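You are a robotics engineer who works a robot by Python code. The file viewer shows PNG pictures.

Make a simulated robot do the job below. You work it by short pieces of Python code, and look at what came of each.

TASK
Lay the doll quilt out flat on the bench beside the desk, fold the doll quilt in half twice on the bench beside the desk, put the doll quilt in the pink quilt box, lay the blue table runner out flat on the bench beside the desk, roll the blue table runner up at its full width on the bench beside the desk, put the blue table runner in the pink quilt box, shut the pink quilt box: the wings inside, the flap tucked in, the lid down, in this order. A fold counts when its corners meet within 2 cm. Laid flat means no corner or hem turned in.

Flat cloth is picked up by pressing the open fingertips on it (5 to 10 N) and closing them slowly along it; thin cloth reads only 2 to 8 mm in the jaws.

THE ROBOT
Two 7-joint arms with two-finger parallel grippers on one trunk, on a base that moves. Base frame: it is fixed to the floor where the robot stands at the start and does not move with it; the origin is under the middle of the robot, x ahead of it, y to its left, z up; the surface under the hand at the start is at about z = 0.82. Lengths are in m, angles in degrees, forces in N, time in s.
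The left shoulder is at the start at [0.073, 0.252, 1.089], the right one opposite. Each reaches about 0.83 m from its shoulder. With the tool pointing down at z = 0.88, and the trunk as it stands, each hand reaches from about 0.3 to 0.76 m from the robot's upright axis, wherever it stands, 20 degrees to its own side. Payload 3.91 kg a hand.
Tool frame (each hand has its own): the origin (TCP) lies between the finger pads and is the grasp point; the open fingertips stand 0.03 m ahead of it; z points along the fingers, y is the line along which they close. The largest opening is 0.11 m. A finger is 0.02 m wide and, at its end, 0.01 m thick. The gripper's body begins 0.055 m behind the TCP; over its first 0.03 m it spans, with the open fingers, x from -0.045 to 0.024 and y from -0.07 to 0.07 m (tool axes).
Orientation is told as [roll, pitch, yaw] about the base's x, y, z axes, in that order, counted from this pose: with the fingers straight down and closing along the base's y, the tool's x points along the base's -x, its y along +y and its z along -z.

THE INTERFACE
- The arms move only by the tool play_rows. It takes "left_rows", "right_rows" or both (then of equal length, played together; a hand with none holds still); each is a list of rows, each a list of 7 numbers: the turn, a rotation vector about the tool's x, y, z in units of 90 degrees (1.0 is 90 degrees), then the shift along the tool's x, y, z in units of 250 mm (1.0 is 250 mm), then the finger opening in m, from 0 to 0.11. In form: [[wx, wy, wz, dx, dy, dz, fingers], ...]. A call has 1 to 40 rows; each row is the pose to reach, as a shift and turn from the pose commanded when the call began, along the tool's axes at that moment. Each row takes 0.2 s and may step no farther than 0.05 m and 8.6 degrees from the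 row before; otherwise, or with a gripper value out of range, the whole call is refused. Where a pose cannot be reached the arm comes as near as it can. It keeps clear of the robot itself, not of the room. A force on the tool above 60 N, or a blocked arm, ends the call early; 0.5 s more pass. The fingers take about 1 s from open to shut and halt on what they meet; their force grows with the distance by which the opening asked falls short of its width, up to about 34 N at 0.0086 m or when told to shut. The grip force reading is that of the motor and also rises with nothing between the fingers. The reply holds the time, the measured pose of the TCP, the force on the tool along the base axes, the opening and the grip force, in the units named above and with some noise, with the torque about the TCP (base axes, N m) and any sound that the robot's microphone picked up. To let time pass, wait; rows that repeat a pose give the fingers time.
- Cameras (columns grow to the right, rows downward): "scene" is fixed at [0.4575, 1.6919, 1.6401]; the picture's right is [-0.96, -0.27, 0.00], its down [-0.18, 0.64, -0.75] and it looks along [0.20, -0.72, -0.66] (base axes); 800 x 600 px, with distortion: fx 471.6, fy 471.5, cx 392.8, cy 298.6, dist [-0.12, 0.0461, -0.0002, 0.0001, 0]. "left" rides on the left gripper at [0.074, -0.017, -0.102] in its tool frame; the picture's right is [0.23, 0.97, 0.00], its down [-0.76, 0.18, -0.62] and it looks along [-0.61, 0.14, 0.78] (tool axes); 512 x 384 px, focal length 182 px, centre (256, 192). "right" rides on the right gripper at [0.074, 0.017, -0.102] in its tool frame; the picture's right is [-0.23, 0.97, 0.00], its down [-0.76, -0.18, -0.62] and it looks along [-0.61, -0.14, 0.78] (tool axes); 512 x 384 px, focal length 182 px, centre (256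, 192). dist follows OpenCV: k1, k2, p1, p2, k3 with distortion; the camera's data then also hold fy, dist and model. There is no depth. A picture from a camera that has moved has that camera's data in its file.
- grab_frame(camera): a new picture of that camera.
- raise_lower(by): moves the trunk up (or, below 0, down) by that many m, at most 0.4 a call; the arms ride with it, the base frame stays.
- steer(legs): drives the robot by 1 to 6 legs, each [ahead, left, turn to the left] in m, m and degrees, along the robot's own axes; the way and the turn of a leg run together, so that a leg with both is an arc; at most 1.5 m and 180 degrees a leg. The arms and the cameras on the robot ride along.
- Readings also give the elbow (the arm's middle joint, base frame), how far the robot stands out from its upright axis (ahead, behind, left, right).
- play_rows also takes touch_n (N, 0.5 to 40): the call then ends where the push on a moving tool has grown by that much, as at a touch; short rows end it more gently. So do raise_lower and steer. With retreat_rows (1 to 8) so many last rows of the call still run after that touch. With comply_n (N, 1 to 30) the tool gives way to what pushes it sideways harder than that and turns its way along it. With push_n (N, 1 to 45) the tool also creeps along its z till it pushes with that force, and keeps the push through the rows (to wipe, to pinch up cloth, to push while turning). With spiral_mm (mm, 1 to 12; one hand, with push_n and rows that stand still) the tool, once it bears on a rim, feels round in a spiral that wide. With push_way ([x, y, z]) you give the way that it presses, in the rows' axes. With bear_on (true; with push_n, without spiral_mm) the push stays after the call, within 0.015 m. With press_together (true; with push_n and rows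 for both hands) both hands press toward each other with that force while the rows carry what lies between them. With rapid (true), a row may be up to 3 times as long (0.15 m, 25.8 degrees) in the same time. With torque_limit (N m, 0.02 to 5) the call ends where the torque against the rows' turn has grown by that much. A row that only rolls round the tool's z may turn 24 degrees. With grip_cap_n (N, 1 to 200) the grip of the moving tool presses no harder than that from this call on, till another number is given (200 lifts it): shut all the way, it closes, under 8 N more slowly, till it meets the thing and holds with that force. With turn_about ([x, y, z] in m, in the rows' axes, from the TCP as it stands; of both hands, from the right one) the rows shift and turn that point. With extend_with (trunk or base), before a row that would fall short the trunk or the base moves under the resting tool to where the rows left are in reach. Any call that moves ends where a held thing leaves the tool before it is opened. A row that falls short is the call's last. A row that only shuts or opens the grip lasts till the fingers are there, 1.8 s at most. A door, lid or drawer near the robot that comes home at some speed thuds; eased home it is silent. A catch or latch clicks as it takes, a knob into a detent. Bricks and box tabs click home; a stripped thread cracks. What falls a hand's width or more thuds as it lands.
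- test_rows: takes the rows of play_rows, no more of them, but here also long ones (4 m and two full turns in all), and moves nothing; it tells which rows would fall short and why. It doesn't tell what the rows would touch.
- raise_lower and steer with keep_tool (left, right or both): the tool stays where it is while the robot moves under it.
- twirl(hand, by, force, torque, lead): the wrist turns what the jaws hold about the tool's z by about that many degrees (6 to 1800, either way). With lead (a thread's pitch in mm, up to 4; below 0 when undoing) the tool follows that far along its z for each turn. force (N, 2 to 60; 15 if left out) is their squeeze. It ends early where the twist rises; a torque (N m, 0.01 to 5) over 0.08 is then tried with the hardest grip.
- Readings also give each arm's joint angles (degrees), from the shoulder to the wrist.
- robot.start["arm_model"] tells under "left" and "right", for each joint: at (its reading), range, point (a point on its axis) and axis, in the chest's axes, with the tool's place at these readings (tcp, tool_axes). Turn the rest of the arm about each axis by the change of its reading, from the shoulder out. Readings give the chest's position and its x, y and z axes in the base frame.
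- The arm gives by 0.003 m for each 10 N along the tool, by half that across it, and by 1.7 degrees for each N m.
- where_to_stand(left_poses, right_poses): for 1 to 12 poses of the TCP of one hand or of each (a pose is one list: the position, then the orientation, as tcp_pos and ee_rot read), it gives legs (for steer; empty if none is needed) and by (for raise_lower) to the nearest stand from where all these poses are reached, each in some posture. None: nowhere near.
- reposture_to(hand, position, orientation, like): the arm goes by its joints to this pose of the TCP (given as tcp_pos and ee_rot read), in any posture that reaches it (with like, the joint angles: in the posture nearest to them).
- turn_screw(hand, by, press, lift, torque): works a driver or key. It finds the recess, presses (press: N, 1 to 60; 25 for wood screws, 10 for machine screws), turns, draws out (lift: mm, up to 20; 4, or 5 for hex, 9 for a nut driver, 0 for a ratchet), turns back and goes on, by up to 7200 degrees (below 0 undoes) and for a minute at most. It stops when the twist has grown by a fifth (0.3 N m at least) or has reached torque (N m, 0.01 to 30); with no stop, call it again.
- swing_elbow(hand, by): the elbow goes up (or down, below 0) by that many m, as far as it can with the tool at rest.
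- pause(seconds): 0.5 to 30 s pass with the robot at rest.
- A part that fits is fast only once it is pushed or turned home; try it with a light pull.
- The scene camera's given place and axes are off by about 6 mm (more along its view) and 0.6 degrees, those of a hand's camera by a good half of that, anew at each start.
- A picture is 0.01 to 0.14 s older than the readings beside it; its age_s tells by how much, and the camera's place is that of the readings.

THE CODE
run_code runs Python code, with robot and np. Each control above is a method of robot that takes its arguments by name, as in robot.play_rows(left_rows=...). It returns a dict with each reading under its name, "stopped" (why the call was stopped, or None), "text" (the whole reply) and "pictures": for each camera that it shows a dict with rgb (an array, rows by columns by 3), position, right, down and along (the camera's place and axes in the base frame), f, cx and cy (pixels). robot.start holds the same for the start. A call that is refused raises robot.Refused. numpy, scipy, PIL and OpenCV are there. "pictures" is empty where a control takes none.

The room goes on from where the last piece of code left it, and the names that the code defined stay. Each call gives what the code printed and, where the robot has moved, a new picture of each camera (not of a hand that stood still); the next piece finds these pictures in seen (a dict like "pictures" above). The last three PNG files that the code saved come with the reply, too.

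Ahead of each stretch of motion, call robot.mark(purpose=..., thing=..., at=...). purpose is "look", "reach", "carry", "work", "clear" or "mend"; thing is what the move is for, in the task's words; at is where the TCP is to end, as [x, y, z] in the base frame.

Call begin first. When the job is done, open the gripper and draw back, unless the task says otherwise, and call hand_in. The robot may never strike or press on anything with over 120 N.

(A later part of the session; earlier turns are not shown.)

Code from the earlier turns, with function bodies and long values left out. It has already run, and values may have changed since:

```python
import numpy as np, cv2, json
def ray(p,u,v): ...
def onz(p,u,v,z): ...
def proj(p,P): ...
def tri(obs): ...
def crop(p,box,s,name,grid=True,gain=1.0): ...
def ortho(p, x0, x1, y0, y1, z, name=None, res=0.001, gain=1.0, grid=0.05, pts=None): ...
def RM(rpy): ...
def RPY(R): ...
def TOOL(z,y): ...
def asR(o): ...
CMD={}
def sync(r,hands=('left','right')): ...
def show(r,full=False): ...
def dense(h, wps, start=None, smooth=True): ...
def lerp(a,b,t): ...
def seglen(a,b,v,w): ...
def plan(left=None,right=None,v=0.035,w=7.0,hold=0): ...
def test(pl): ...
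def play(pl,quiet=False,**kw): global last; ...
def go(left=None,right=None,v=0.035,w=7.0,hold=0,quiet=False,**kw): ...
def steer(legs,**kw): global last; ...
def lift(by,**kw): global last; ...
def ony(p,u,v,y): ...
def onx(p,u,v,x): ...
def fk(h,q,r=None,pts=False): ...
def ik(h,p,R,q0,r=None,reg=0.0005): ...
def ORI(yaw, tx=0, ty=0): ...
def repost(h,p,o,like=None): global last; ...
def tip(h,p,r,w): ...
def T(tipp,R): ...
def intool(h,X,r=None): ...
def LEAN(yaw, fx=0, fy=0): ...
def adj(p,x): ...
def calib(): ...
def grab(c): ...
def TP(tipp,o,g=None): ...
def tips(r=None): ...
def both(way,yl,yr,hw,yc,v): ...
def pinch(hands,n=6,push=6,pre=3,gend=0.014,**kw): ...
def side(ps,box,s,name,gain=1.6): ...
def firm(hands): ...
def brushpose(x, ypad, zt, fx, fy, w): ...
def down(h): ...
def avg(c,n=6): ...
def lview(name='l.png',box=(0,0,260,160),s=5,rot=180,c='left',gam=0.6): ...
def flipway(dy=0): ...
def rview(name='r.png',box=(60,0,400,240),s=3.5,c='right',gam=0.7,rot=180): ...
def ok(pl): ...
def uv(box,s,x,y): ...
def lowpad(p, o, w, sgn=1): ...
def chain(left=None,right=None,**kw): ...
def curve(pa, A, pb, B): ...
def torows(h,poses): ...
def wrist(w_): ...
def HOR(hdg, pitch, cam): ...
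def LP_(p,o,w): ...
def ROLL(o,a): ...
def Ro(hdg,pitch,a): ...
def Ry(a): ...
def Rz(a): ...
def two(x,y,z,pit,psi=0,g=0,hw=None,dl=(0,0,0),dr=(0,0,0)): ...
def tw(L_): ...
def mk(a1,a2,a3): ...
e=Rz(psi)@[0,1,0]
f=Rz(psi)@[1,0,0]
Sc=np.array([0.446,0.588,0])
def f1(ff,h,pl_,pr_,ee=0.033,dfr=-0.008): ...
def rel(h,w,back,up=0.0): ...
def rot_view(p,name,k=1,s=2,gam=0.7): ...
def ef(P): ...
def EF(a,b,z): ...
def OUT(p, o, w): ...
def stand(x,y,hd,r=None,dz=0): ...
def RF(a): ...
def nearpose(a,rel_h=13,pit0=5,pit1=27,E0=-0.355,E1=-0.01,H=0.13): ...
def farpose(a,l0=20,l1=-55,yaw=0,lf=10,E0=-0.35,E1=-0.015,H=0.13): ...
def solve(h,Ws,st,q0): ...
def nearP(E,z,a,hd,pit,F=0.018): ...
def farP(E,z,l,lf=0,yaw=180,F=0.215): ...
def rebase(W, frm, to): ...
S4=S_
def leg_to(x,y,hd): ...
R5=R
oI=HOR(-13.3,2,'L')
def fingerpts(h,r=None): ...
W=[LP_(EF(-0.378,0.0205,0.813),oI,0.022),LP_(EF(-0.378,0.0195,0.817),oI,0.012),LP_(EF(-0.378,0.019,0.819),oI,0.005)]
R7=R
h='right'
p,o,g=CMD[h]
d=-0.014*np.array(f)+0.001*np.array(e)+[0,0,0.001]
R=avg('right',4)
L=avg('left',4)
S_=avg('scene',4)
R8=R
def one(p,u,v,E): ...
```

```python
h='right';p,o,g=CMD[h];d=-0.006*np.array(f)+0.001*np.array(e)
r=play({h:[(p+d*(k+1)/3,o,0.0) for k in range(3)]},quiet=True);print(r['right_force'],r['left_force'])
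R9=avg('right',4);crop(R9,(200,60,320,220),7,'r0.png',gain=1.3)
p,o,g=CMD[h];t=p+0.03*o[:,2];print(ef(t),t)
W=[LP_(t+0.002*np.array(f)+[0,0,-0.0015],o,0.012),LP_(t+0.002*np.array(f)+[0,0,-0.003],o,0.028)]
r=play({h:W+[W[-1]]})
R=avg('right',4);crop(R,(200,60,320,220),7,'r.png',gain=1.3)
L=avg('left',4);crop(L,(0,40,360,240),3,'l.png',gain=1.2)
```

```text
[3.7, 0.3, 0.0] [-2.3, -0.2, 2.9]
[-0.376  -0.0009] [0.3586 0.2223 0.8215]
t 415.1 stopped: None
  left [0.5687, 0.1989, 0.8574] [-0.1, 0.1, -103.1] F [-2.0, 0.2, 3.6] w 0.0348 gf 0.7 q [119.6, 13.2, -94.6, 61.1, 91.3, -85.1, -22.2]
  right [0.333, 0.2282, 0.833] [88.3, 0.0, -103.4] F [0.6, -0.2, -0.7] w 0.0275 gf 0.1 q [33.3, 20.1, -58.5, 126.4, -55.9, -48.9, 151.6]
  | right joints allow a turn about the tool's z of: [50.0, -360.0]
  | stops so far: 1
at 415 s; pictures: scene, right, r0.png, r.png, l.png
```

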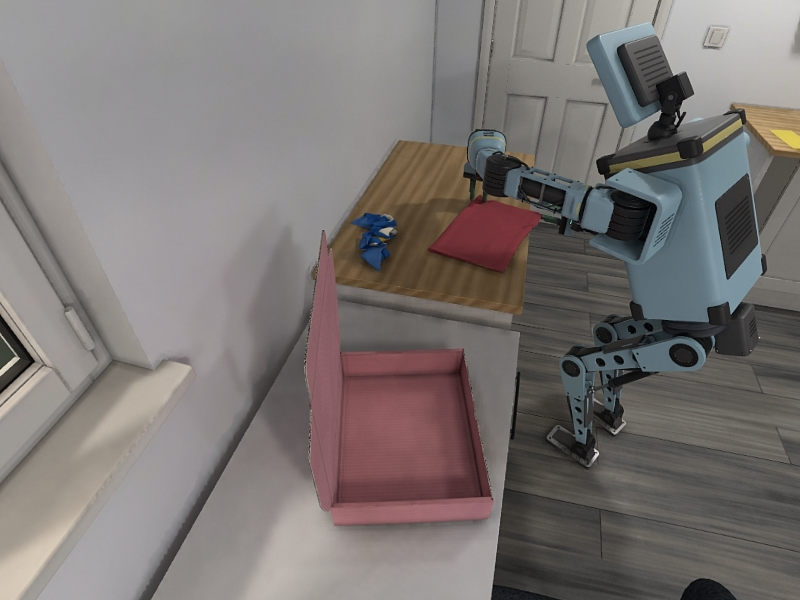

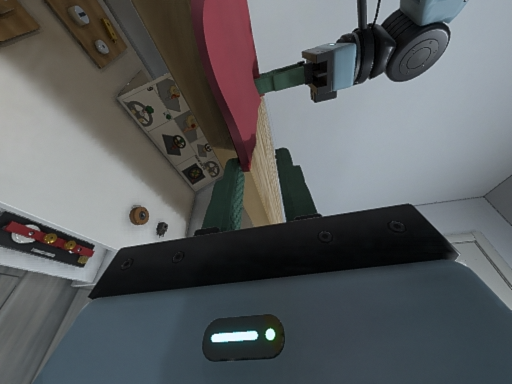

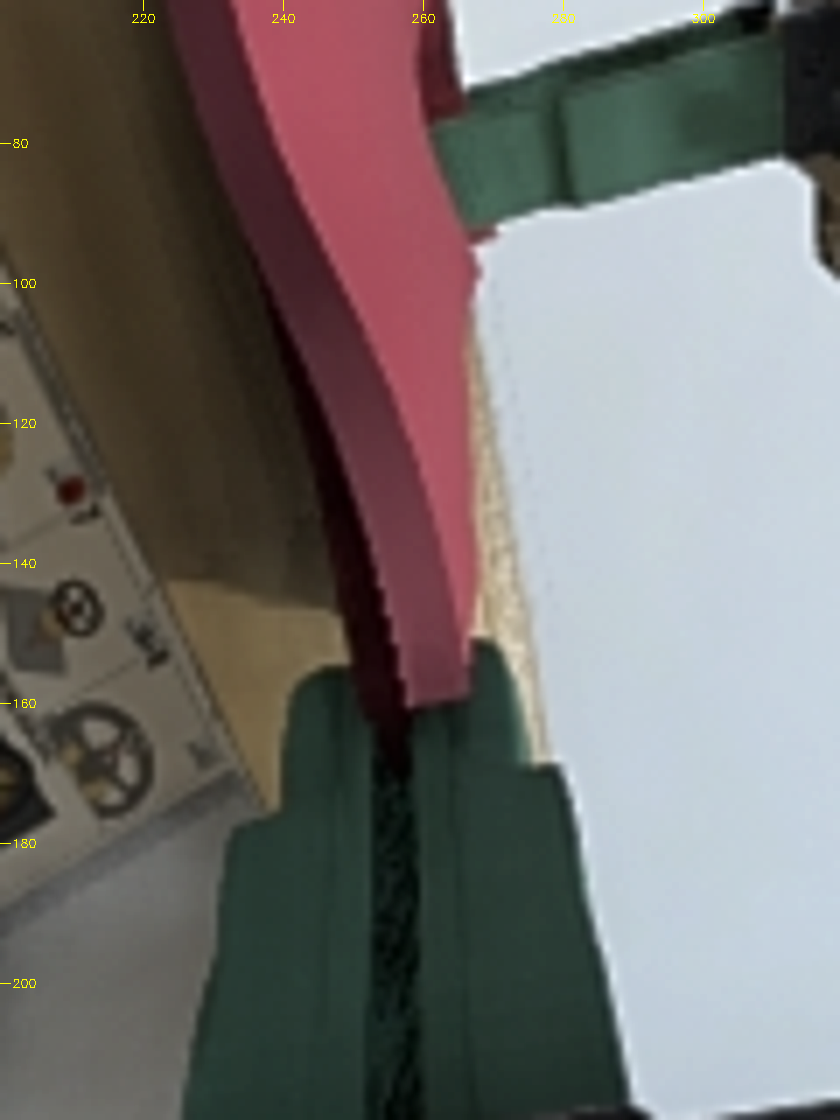

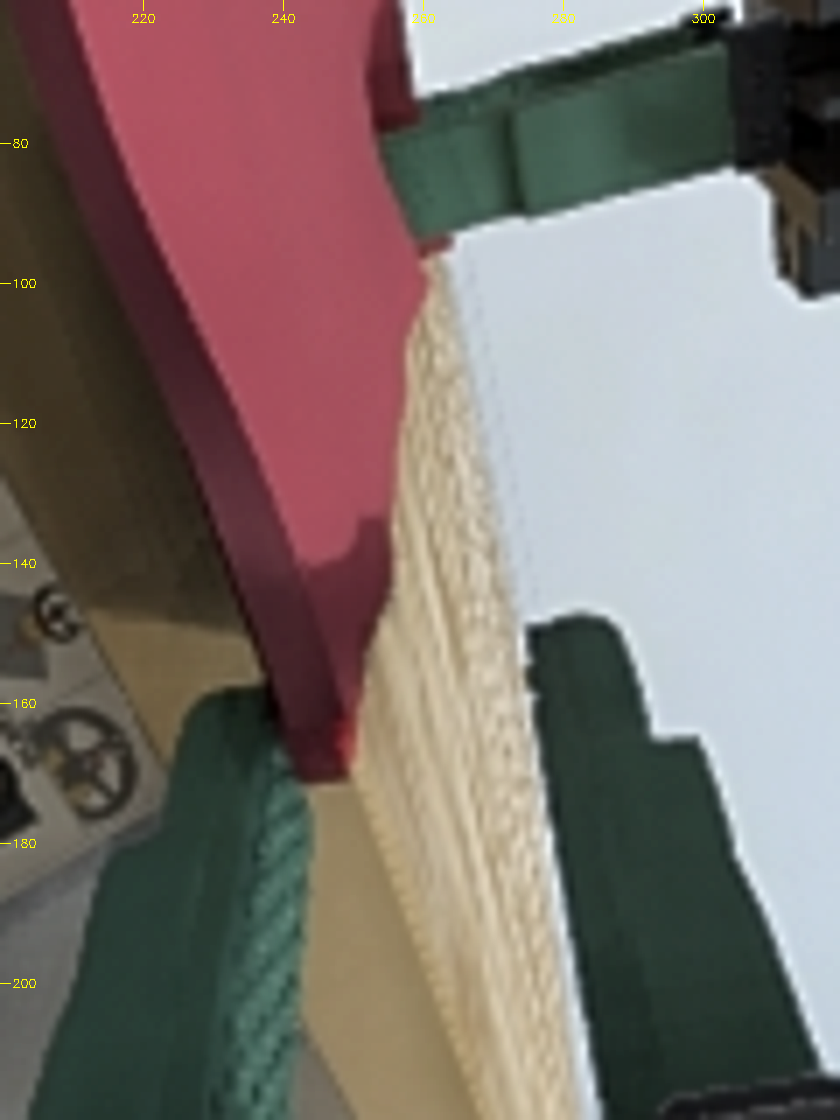

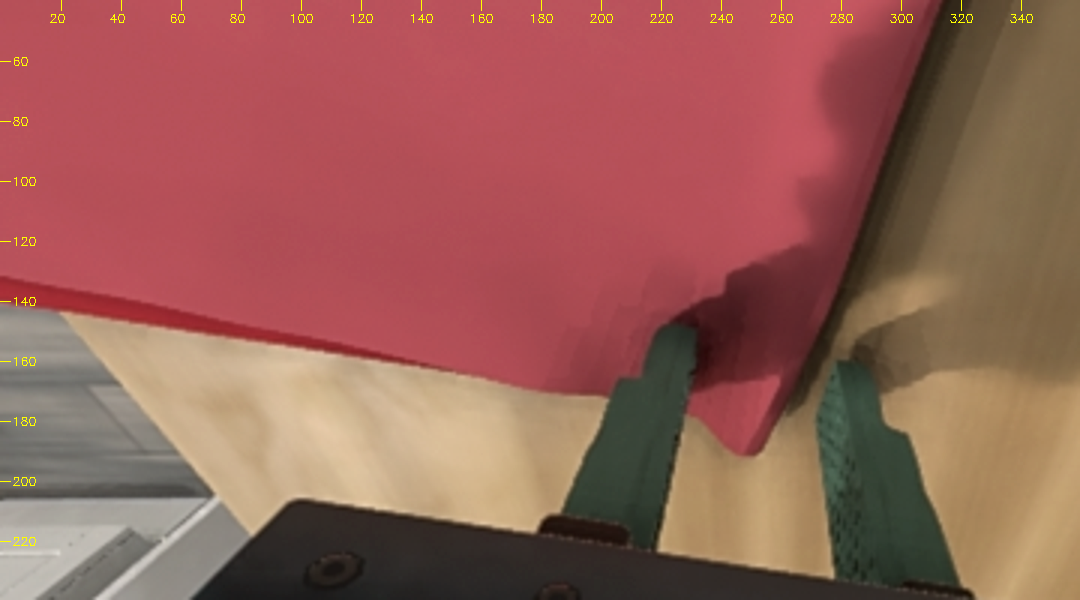

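```python
R10=R;S10=avg('scene',6)
crop(R,(225,135,275,185),18,'r.png',gain=1.6);crop(S10,(520,195,560,235),20,'sc.png',gain=1.5)
for p_,px in[(R9,(266,159)),(R9,(257.5,160.5)),(R10,(249,170.5)),(R10,(242,171))]:
    for E in(-0.3635,-0.366):
        P=one(p_,*px,E);print(px,P.round(4),ef(P))
for E in(-0.370,-0.3735,-0.377):
    P=one(R10,249.5,169,E);print('I',P.round(4),ef(P))
```

```text
(266, 159) [0.3451 0.2383 0.8339] [-0.3635 -0.0178]
(266, 159) [0.349  0.2348 0.8335] [-0.366  -0.0131]
(257.5, 160.5) [0.3453 0.2383 0.8278] [-0.3635 -0.0176]
(257.5, 160.5) [0.3492 0.2348 0.8271] [-0.366  -0.0129]
(249, 170.5) [0.3379 0.24   0.832 ] [-0.3635 -0.0252]
(249, 170.5) [0.3414 0.2366 0.8311] [-0.366 -0.021]
(242, 171) [0.3389 0.2398 0.8271] [-0.3635 -0.0242]
(242, 171) [0.3424 0.2364 0.826 ] [-0.366  -0.0199]
I [0.3489 0.2308 0.8299] [-0.37   -0.0123]
I [0.3539 0.226  0.8287] [-0.3735 -0.0063]
I [0.3589 0.2212 0.8274] [-0.377  -0.0004]
at 415 s; pictures: r.png, sc.png
```

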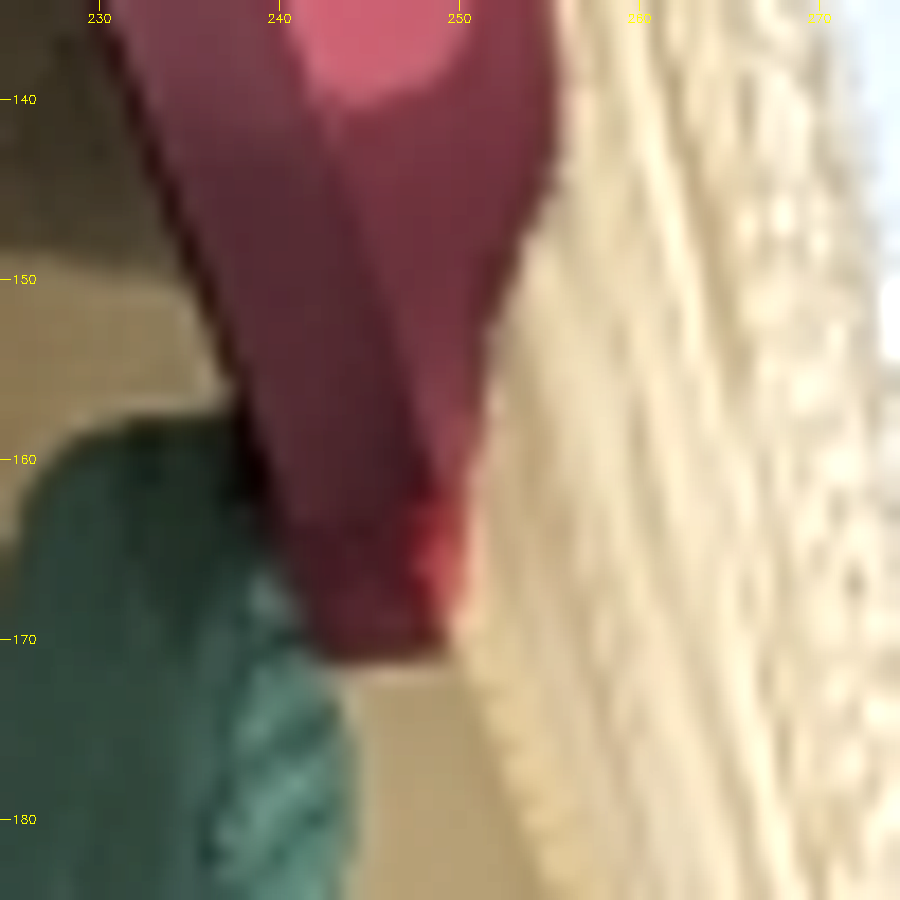

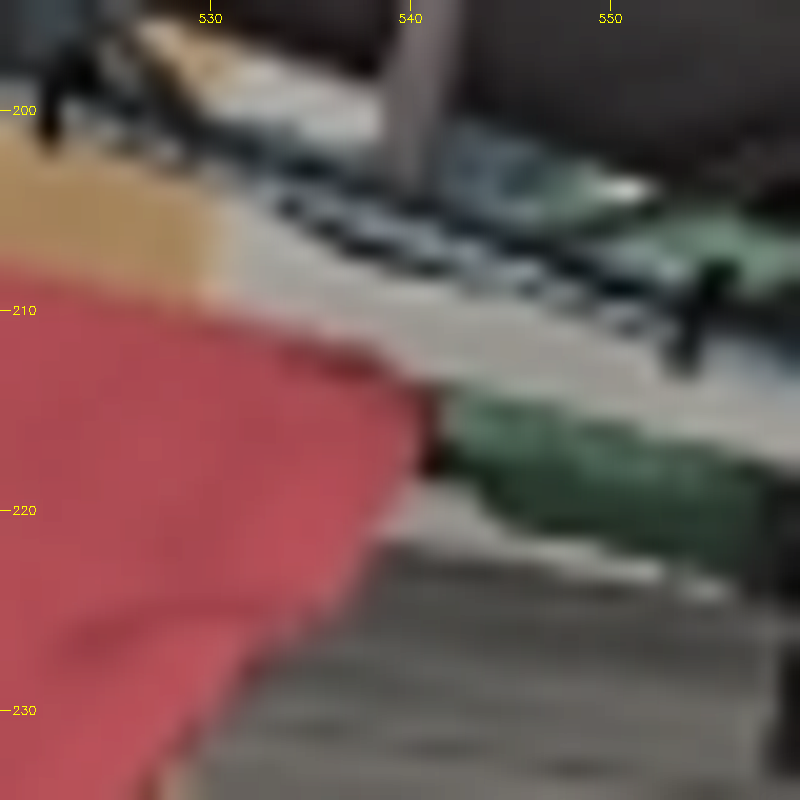

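```python
oV=HOR(-5,28,'L')
W=[LP_(EF(-0.376,-0.012,0.812),HOR(-13.3,4,'L'),0.03),LP_(EF(-0.385,-0.035,0.815),HOR(-10,12,'L'),0.035),LP_(EF(-0.39,-0.036,0.825),oV,0.04)]
pl=plan(right=W,v=0.012)
if ok(pl):
    robot.mark(purpose='look',thing='doll quilt',at=[float(x) for x in W[-1][0]])
    r=play(pl)
    R=avg('right',4);crop(R,(200,80,320,200),8,'r.png',gain=1.3)
    S11=avg('scene',6);crop(S11,(520,195,560,235),20,'sc.png',gain=1.5)
```

```text
every row is in reach
t 417.2 stopped: None
  left [0.5689, 0.1989, 0.8572] [-0.2, 0.1, -103.1] F [-1.9, 0.6, 3.4] w 0.0348 gf 0.7 q [119.6, 13.2, -94.6, 61.1, 91.3, -85.1, -22.3]
  right [0.3036, 0.2181, 0.8564] [62.1, 0.1, -95.1] F [0.2, -0.3, -0.1] w 0.0404 gf 0.0 q [45.8, 24.0, -55.7, 142.6, -9.4, -78.4, 127.7]
  | right joints allow a turn about the tool's z of: [80.0, -360.0]
  | stops so far: 1
at 417 s; pictures: scene, right, r.png, sc.png
```

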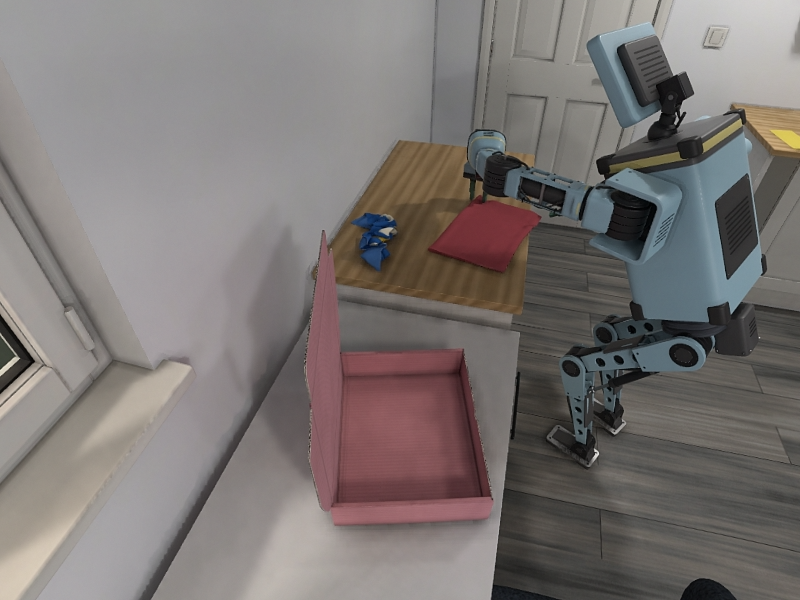

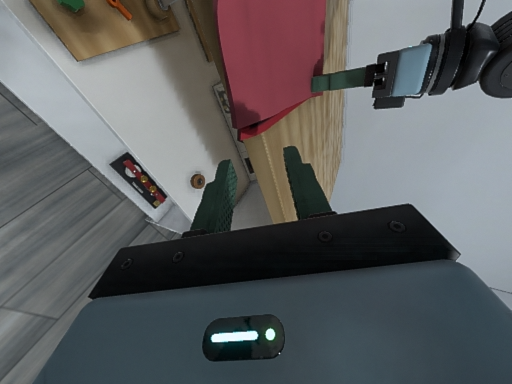

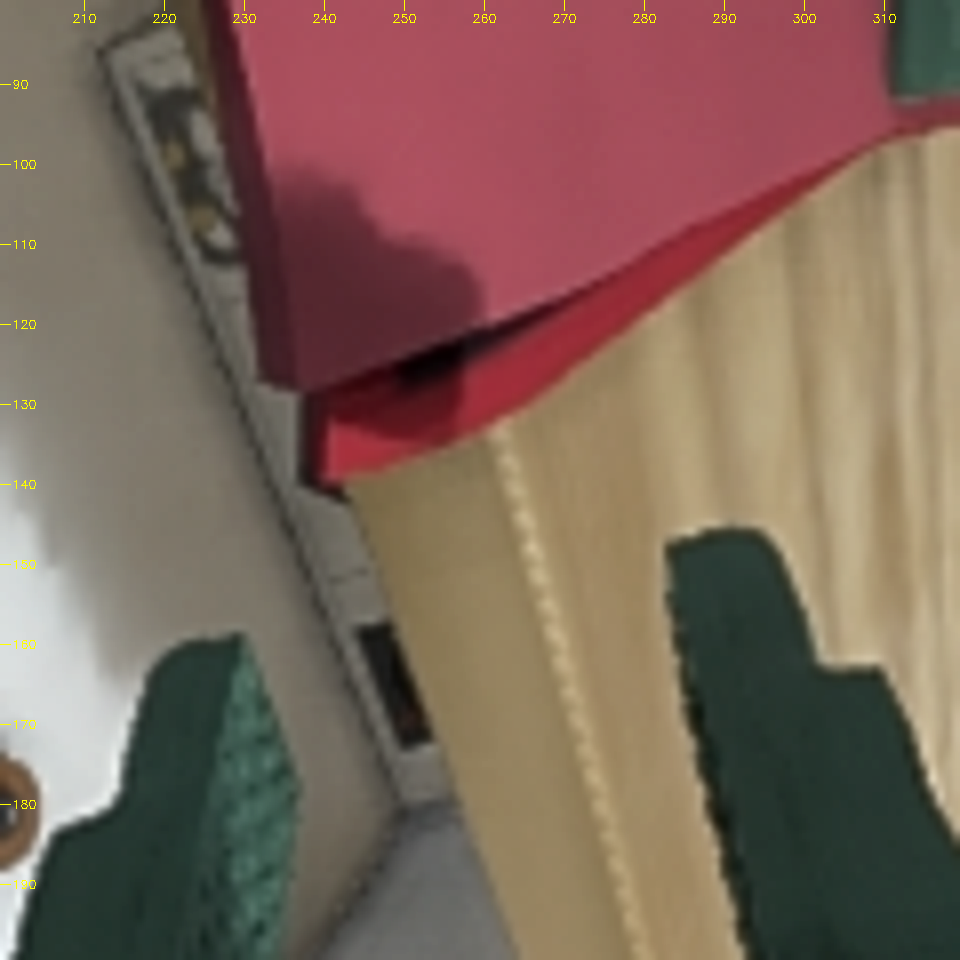

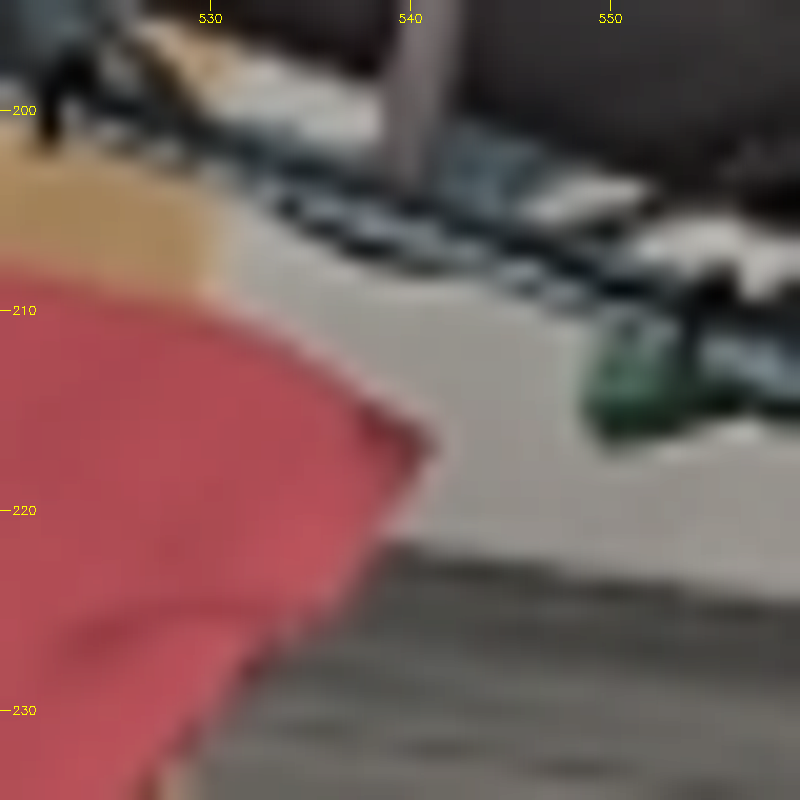

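```python
R11=R
P,er=tri([(R11,236.5,128.3),(S11,541.3,216.5)]);print(P,ef(P),er)
oN=HOR(-5,2,'L')
W=[LP_(EF(-0.365,-0.036,0.80),oN,0.045)]
pl=plan(right=W,v=0.015)
if ok(pl):
    robot.mark(purpose='reach',thing='doll quilt',at=[float(x) for x in W[-1][0]])
    r=play(pl)
    R=avg('right',4);crop(R,(200,80,320,200),8,'r.png',gain=1.5)
```

```text
[0.3472 0.2397 0.8224] [-0.3617 -0.016 ] [0.0007, 0.0007]
every row is in reach
t 418.5 stopped: None
  left [0.5691, 0.1989, 0.8571] [-0.1, 0.1, -103.1] F [-0.6, -0.3, 3.1] w 0.0349 gf 0.2 q [119.7, 13.2, -94.6, 61.1, 91.3, -85.1, -22.2]
  right [0.2976, 0.2425, 0.8246] [88.1, 0.2, -95.0] F [0.7, 0.9, 0.6] w 0.0454 gf 0.0 q [27.0, 25.8, -56.6, 130.8, -54.2, -39.1, 150.7]
  | right joints allow a turn about the tool's z of: [80.0, -360.0]
  | stops so far: 1
at 418 s; pictures: scene, right, r.png
```

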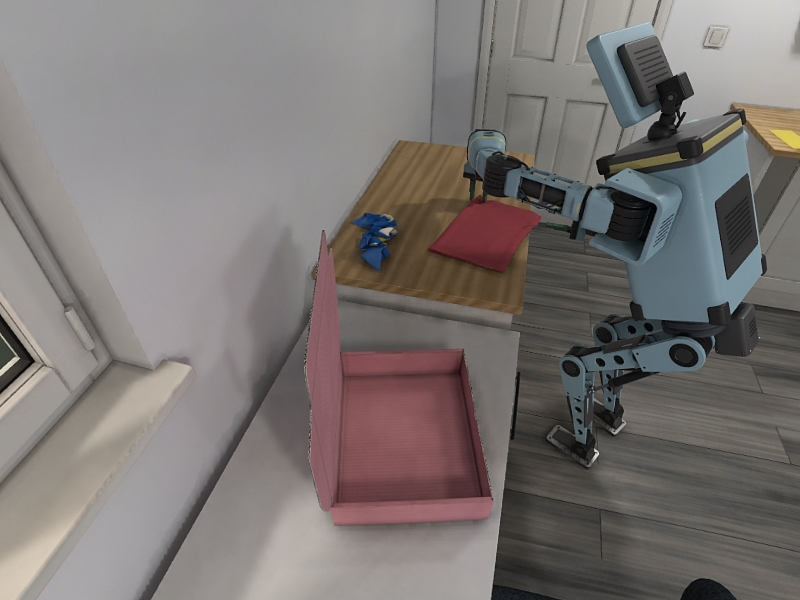

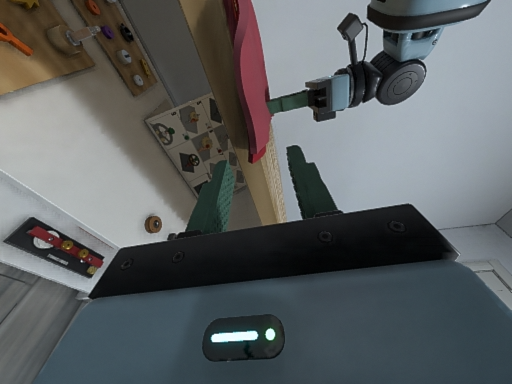

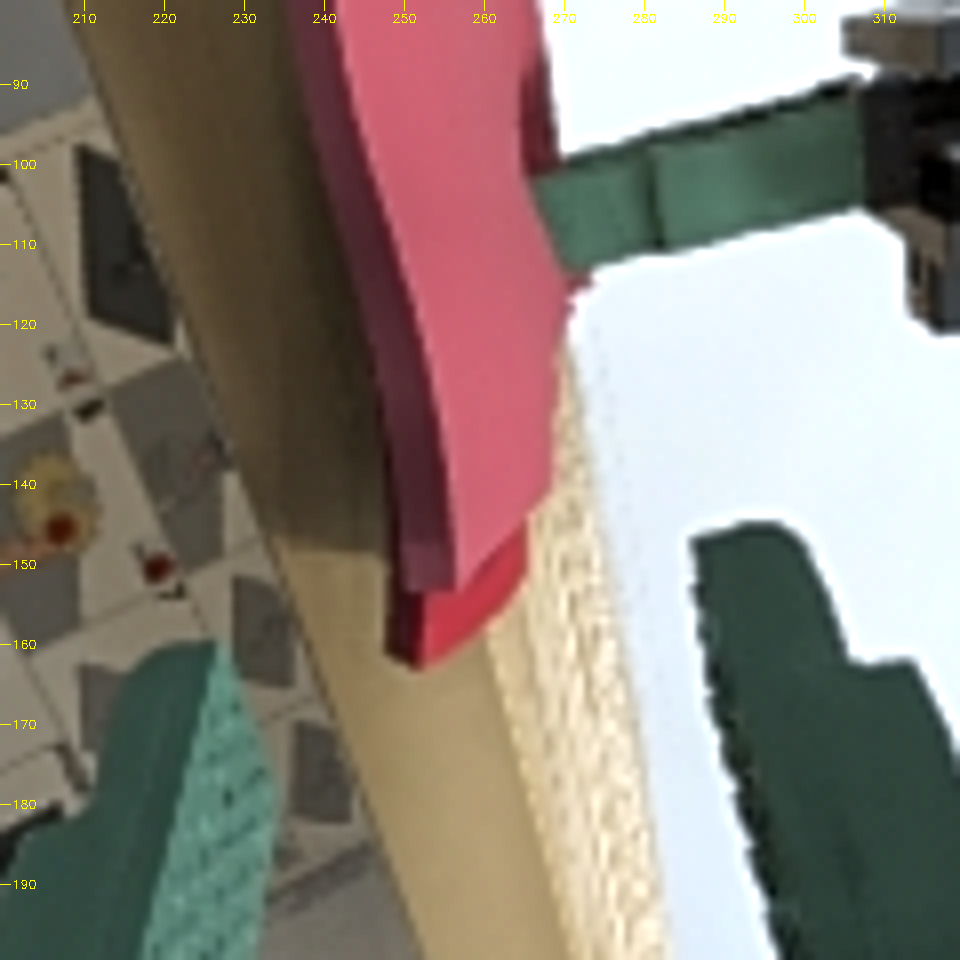

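```python
R12=R
for nm,ob in [('Ktop',[(R11,236.5,128.3),(R12,256.3,153)]),('Kbot',[(R11,232,127.3),(R12,250,153.5)]),('Itop',[(R11,240,139.7),(R12,252,163)]),('Ibot',[(R11,237,139),(R12,248,161.5)])]:
    P,er=tri(ob);print(nm,P.round(4),ef(P),er)
```

```text
Ktop [0.3468 0.2396 0.8234] [-0.3619 -0.0164] [0.0001, 0.0001]
Kbot [0.3486 0.2395 0.8174] [-0.3616 -0.0146] [0.0004, 0.0004]
Itop [0.3562 0.2234 0.815 ] [-0.3754 -0.0035] [0.0, 0.0]
Ibot [0.3575 0.2243 0.811 ] [-0.3743 -0.0024] [0.0008, 0.0008]
at 418 s; pictures: none, as the robot has not moved
```

```python
W=[LP_(EF(-0.377,-0.012,0.801),oI,0.04),LP_(EF(-0.377,0.012,0.803),oI,0.035),LP_(EF(-0.377,0.011,0.811),oI,0.025),LP_(EF(-0.377,0.009,0.816),oI,0.014),LP_(EF(-0.377,0.008,0.819),oI,0.005)]
W.append((W[-1][0]+[0,0,-0.001],oI,0.0))
pl=plan(right=W,v=0.012,hold=1)
if ok(pl):
    robot.mark(purpose='reach',thing='doll quilt',at=[float(x) for x in W[-1][0]])
    r=play(pl)
    R=avg('right',4);crop(R,(200,60,320,220),7,'r.png',gain=1.3)
    L=avg('left',4);crop(L,(150,60,360,240),5,'l.png',gain=1.2)
    print({k:ef(P) for k,P in fingerpts('left').items()})
```

```text
every row is in reach
t 420.5 stopped: None
  left [0.57, 0.1984, 0.8574] [-0.1, 0.1, -103.1] F [-1.0, -0.2, 2.3] w 0.0348 gf 0.6 q [119.6, 13.2, -94.6, 61.1, 91.3, -85.1, -22.3]
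  right [0.3394, 0.2264, 0.8215] [88.1, 0.0, -103.6] F [-0.2, 0.1, -1.0] w 0.0026 gf 34.4 q [29.5, 17.2, -54.2, 124.0, -56.5, -43.9, 149.9]
  | right joints allow a turn about the tool's z of: [50.0, -360.0]
  | stops so far: 1
{(1, 1): array([-0.3405,  0.2276]), (1, -1): array([-0.3406,  0.1928]), (-1, 1): array([-0.3605,  0.2277]), (-1, -1): array([-0.3606,  0.1929])}
at 421 s; pictures: scene, right, r.png, l.png
```

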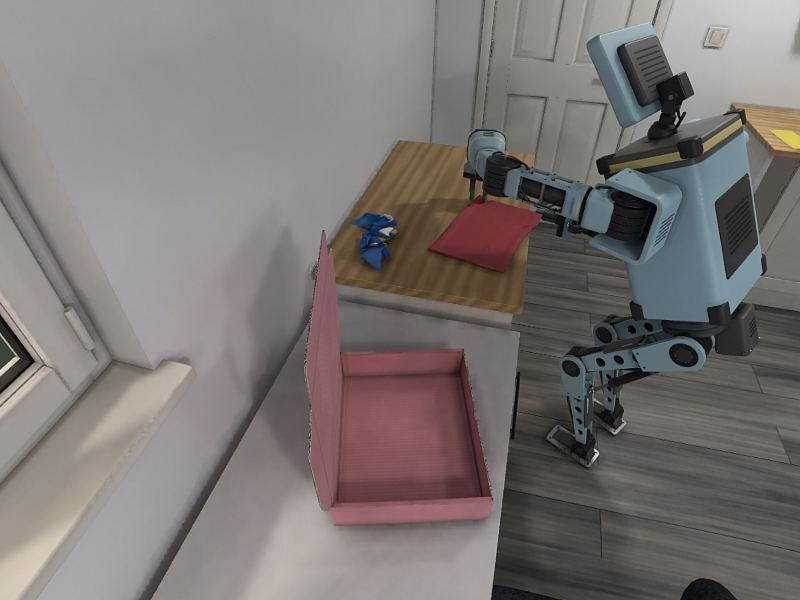

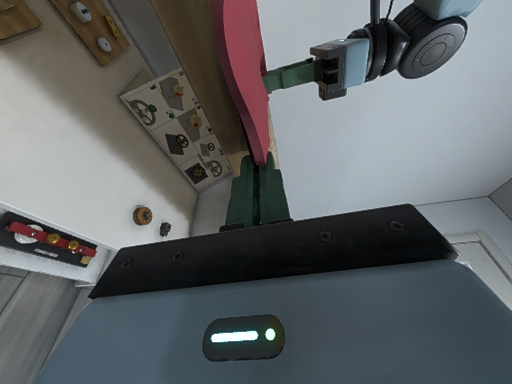

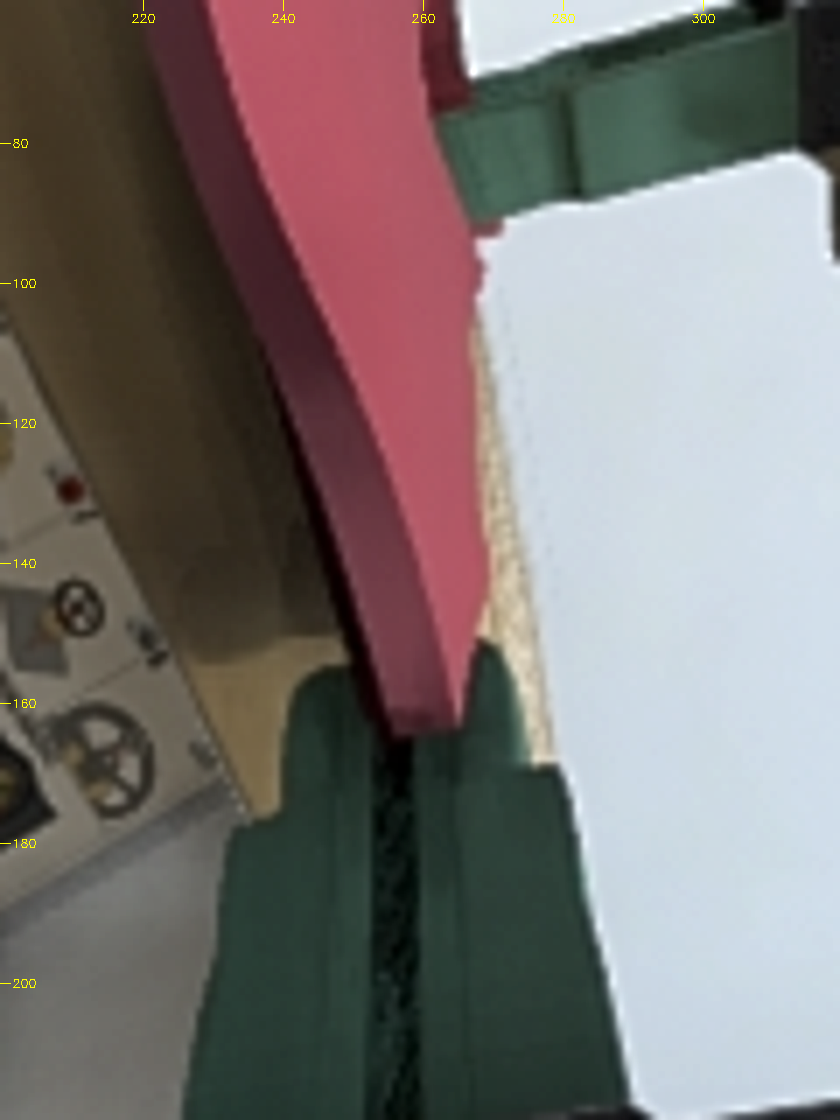

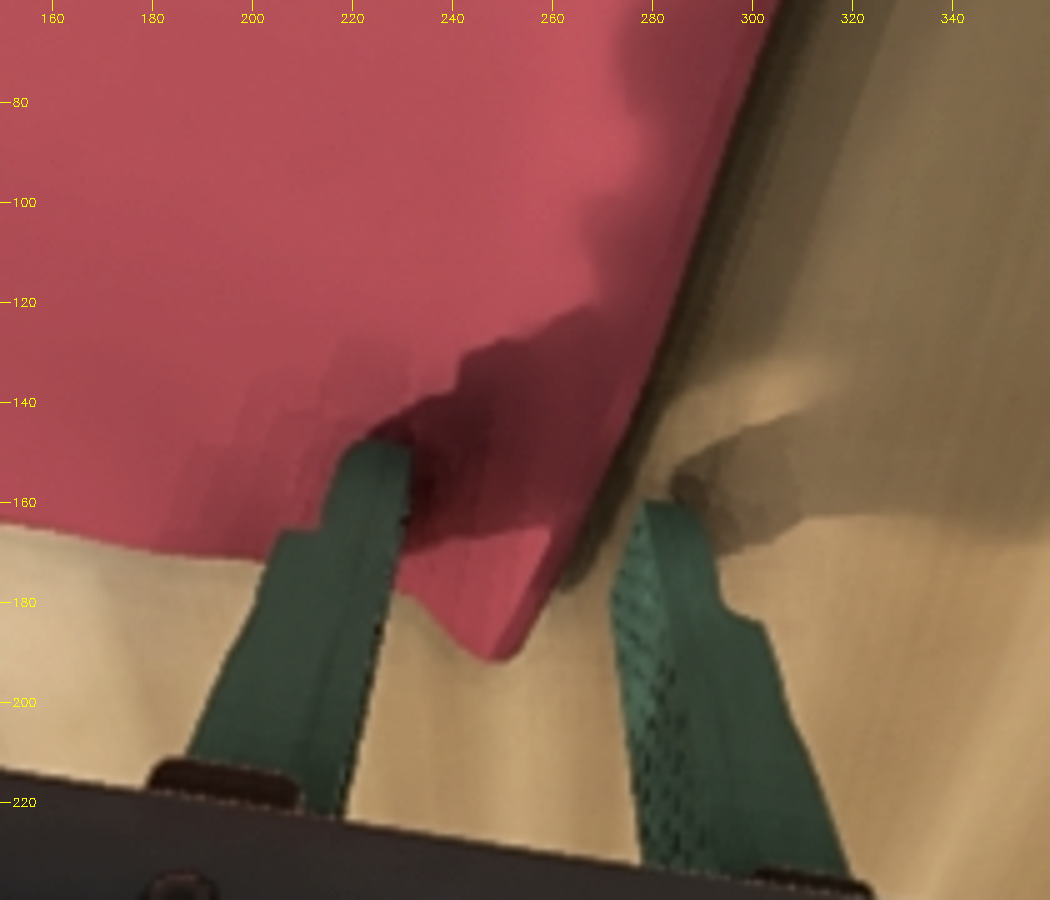

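```python
R13=R
def fl(Fin,w,z,E=-0.349): return farP(E,z,0,0,F=Fin+w/2)[:2]+(w,)
W=[fl(0.192,0.035,0.838),fl(0.176,0.046,0.837),fl(0.176,0.046,0.829)]
robot.mark(purpose='work',thing='doll quilt',at=[float(x) for x in W[-1][0]])
r=play(plan(left=W,v=0.008),quiet=True)
p,o,g=CMD['left']
rows=[(p,o,g)]*4+[(p+np.array(f)*0.008*(k+1)/4,o,g-0.016*(k+1)/4) for k in range(4)]
r=play({'left':rows+[rows[-1]]},push_n=6,bear_on=True)
R=avg('right',4);crop(R,(200,60,320,220),7,'r.png',gain=1.3)
L=avg('left',4);crop(L,(150,60,360,240),5,'l.png',gain=1.2)
print({k:ef(P) for k,P in fingerpts('left').items()})
```

```text
t 423.9 stopped: None
  left [0.5636, 0.1997, 0.8574] [-0.5, -0.3, -103.7] F [-4.4, 1.9, 6.3] w 0.0308 gf 2.7 q [119.1, 14.0, -93.8, 62.8, 90.9, -85.5, -21.9]
  right [0.3397, 0.2265, 0.8217] [88.1, 0.0, -103.6] F [1.7, -0.9, 0.7] w 0.0026 gf 34.1 q [29.6, 17.1, -54.2, 123.9, -56.5, -43.9, 149.8]
  | left joints allow a turn about the tool's z of: [150.0, -190.0]
  | stops so far: 1
{(1, 1): array([-0.3411,  0.219 ]), (1, -1): array([-0.3409,  0.1882]), (-1, 1): array([-0.3611,  0.2188]), (-1, -1): array([-0.3609,  0.188 ])}
at 424 s; pictures: scene, left, r.png, l.png
```

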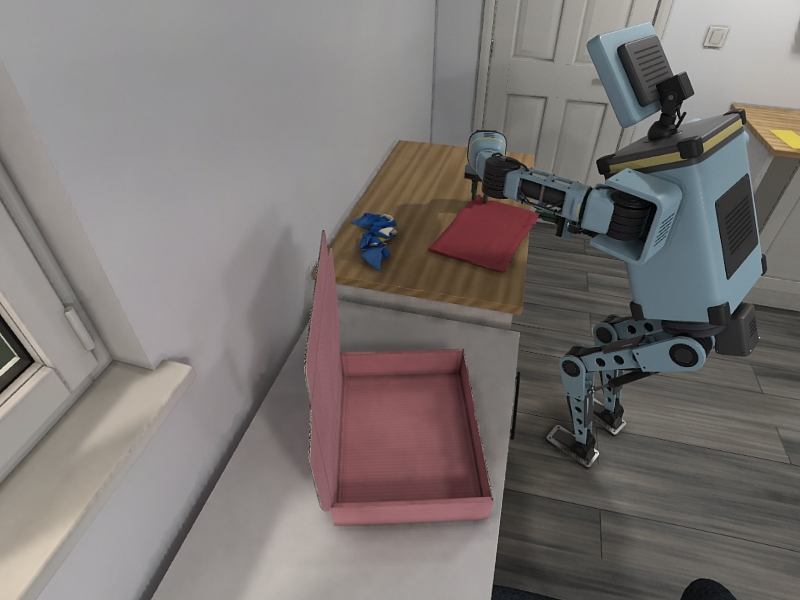

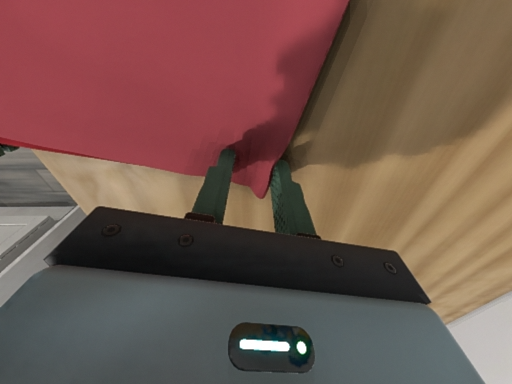

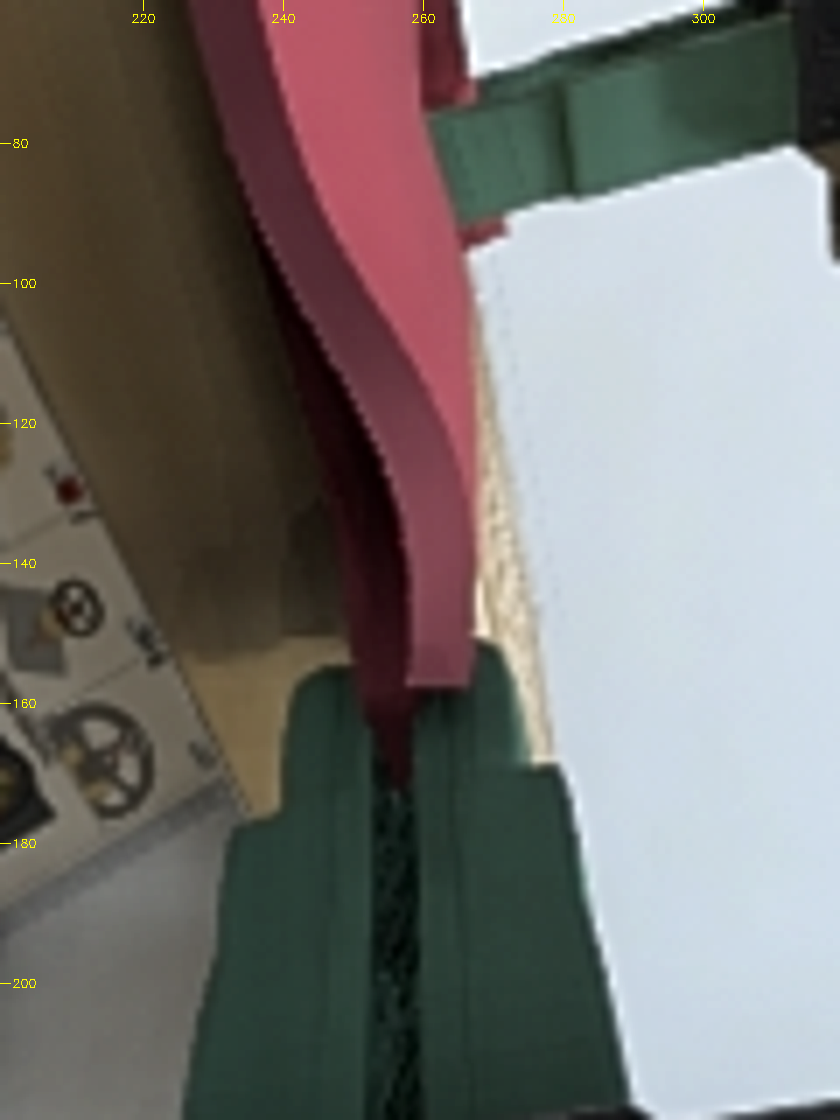

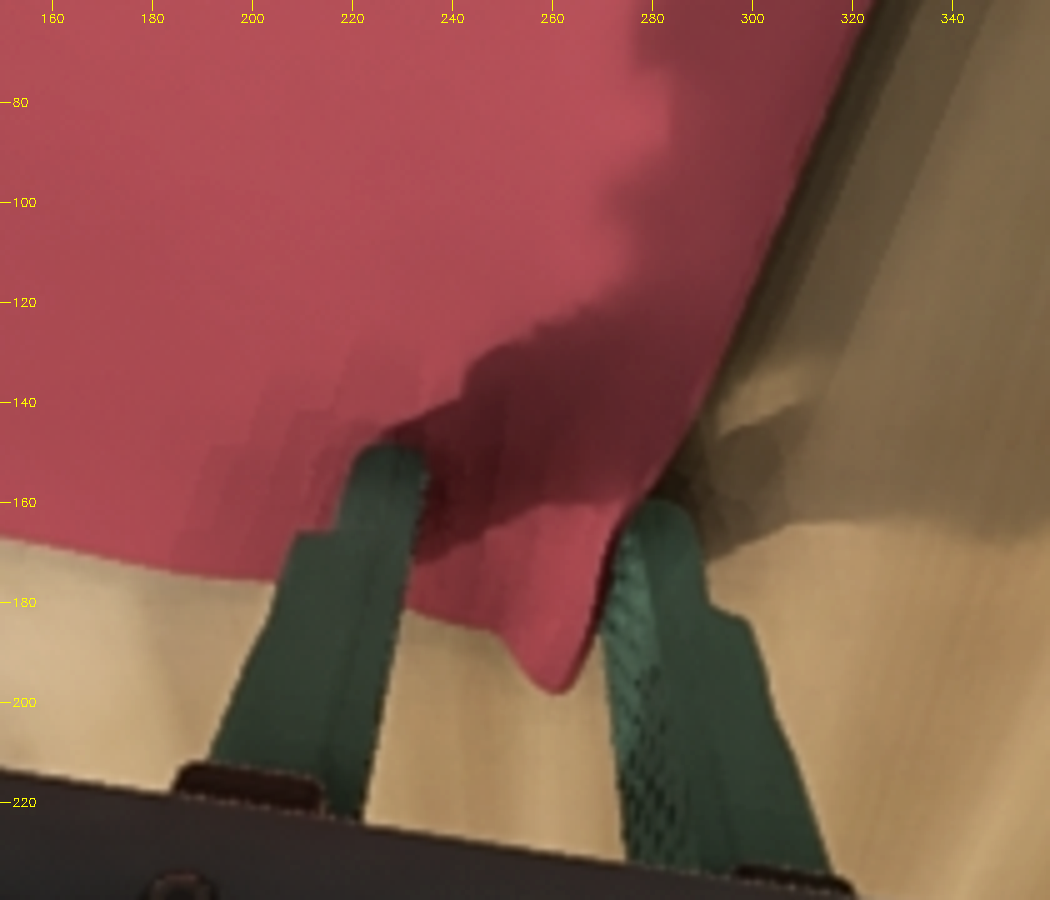

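```python
R14=R
for p_,px in[(R13,(265,163.5)),(R14,(266,157.7))]:
    for E in(-0.362,-0.365):
        P=one(p_,*px,E);print(px,P.round(4),ef(P))
print(ef(one(R14,256,172,-0.375)),ef(one(R14,252,150,-0.36)))
p,o,g=CMD['left'];print(ef(p),g)
rows=[(p+np.array(f)*(0.002-0.006*(k+1)/5),o,0.03-0.019*(k+1)/5) for k in range(5)]
rows+=[(rows[-1][0],o,0.0)]*2
r=play({'left':rows},push_n=6)
R=avg('right',4);crop(R,(200,60,320,220),7,'r.png',gain=1.3)
L=avg('left',4);crop(L,(150,60,360,240),5,'l.png',gain=1.2)
print({k:ef(P) for k,P in fingerpts('left').items()})
```

```text
(265, 163.5) [0.3464 0.2396 0.8324] [-0.362  -0.0167]
(265, 163.5) [0.3508 0.2354 0.8318] [-0.365  -0.0115]
(266, 157.7) [0.3544 0.2377 0.8333] [-0.362  -0.0085]
(266, 157.7) [0.3592 0.2335 0.8327] [-0.365  -0.0029]
[-0.375  -0.0037] [-0.36    0.0037]
[-0.3508  0.2038] 0.03
t 425.9 stopped: None
  left [0.5613, 0.2019, 0.8556] [-0.1, -0.6, -103.7] F [-1.0, -1.9, 5.1] w 0.0056 gf 28.6 q [119.1, 14.7, -93.6, 64.6, 90.4, -85.1, -20.9]
  right [0.3396, 0.2263, 0.8215] [88.1, 0.0, -103.6] F [0.6, 0.1, 0.6] w 0.0026 gf 33.9 q [29.5, 17.1, -54.2, 124.0, -56.5, -43.9, 149.8]
  | left joints allow a turn about the tool's z of: [150.0, -190.0]
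  | stops so far: 1
{(1, 1): array([-0.3396,  0.2038]), (1, -1): array([-0.3395,  0.1982]), (-1, 1): array([-0.3596,  0.2037]), (-1, -1): array([-0.3595,  0.1981])}
at 426 s; pictures: scene, left, r.png, l.png
```

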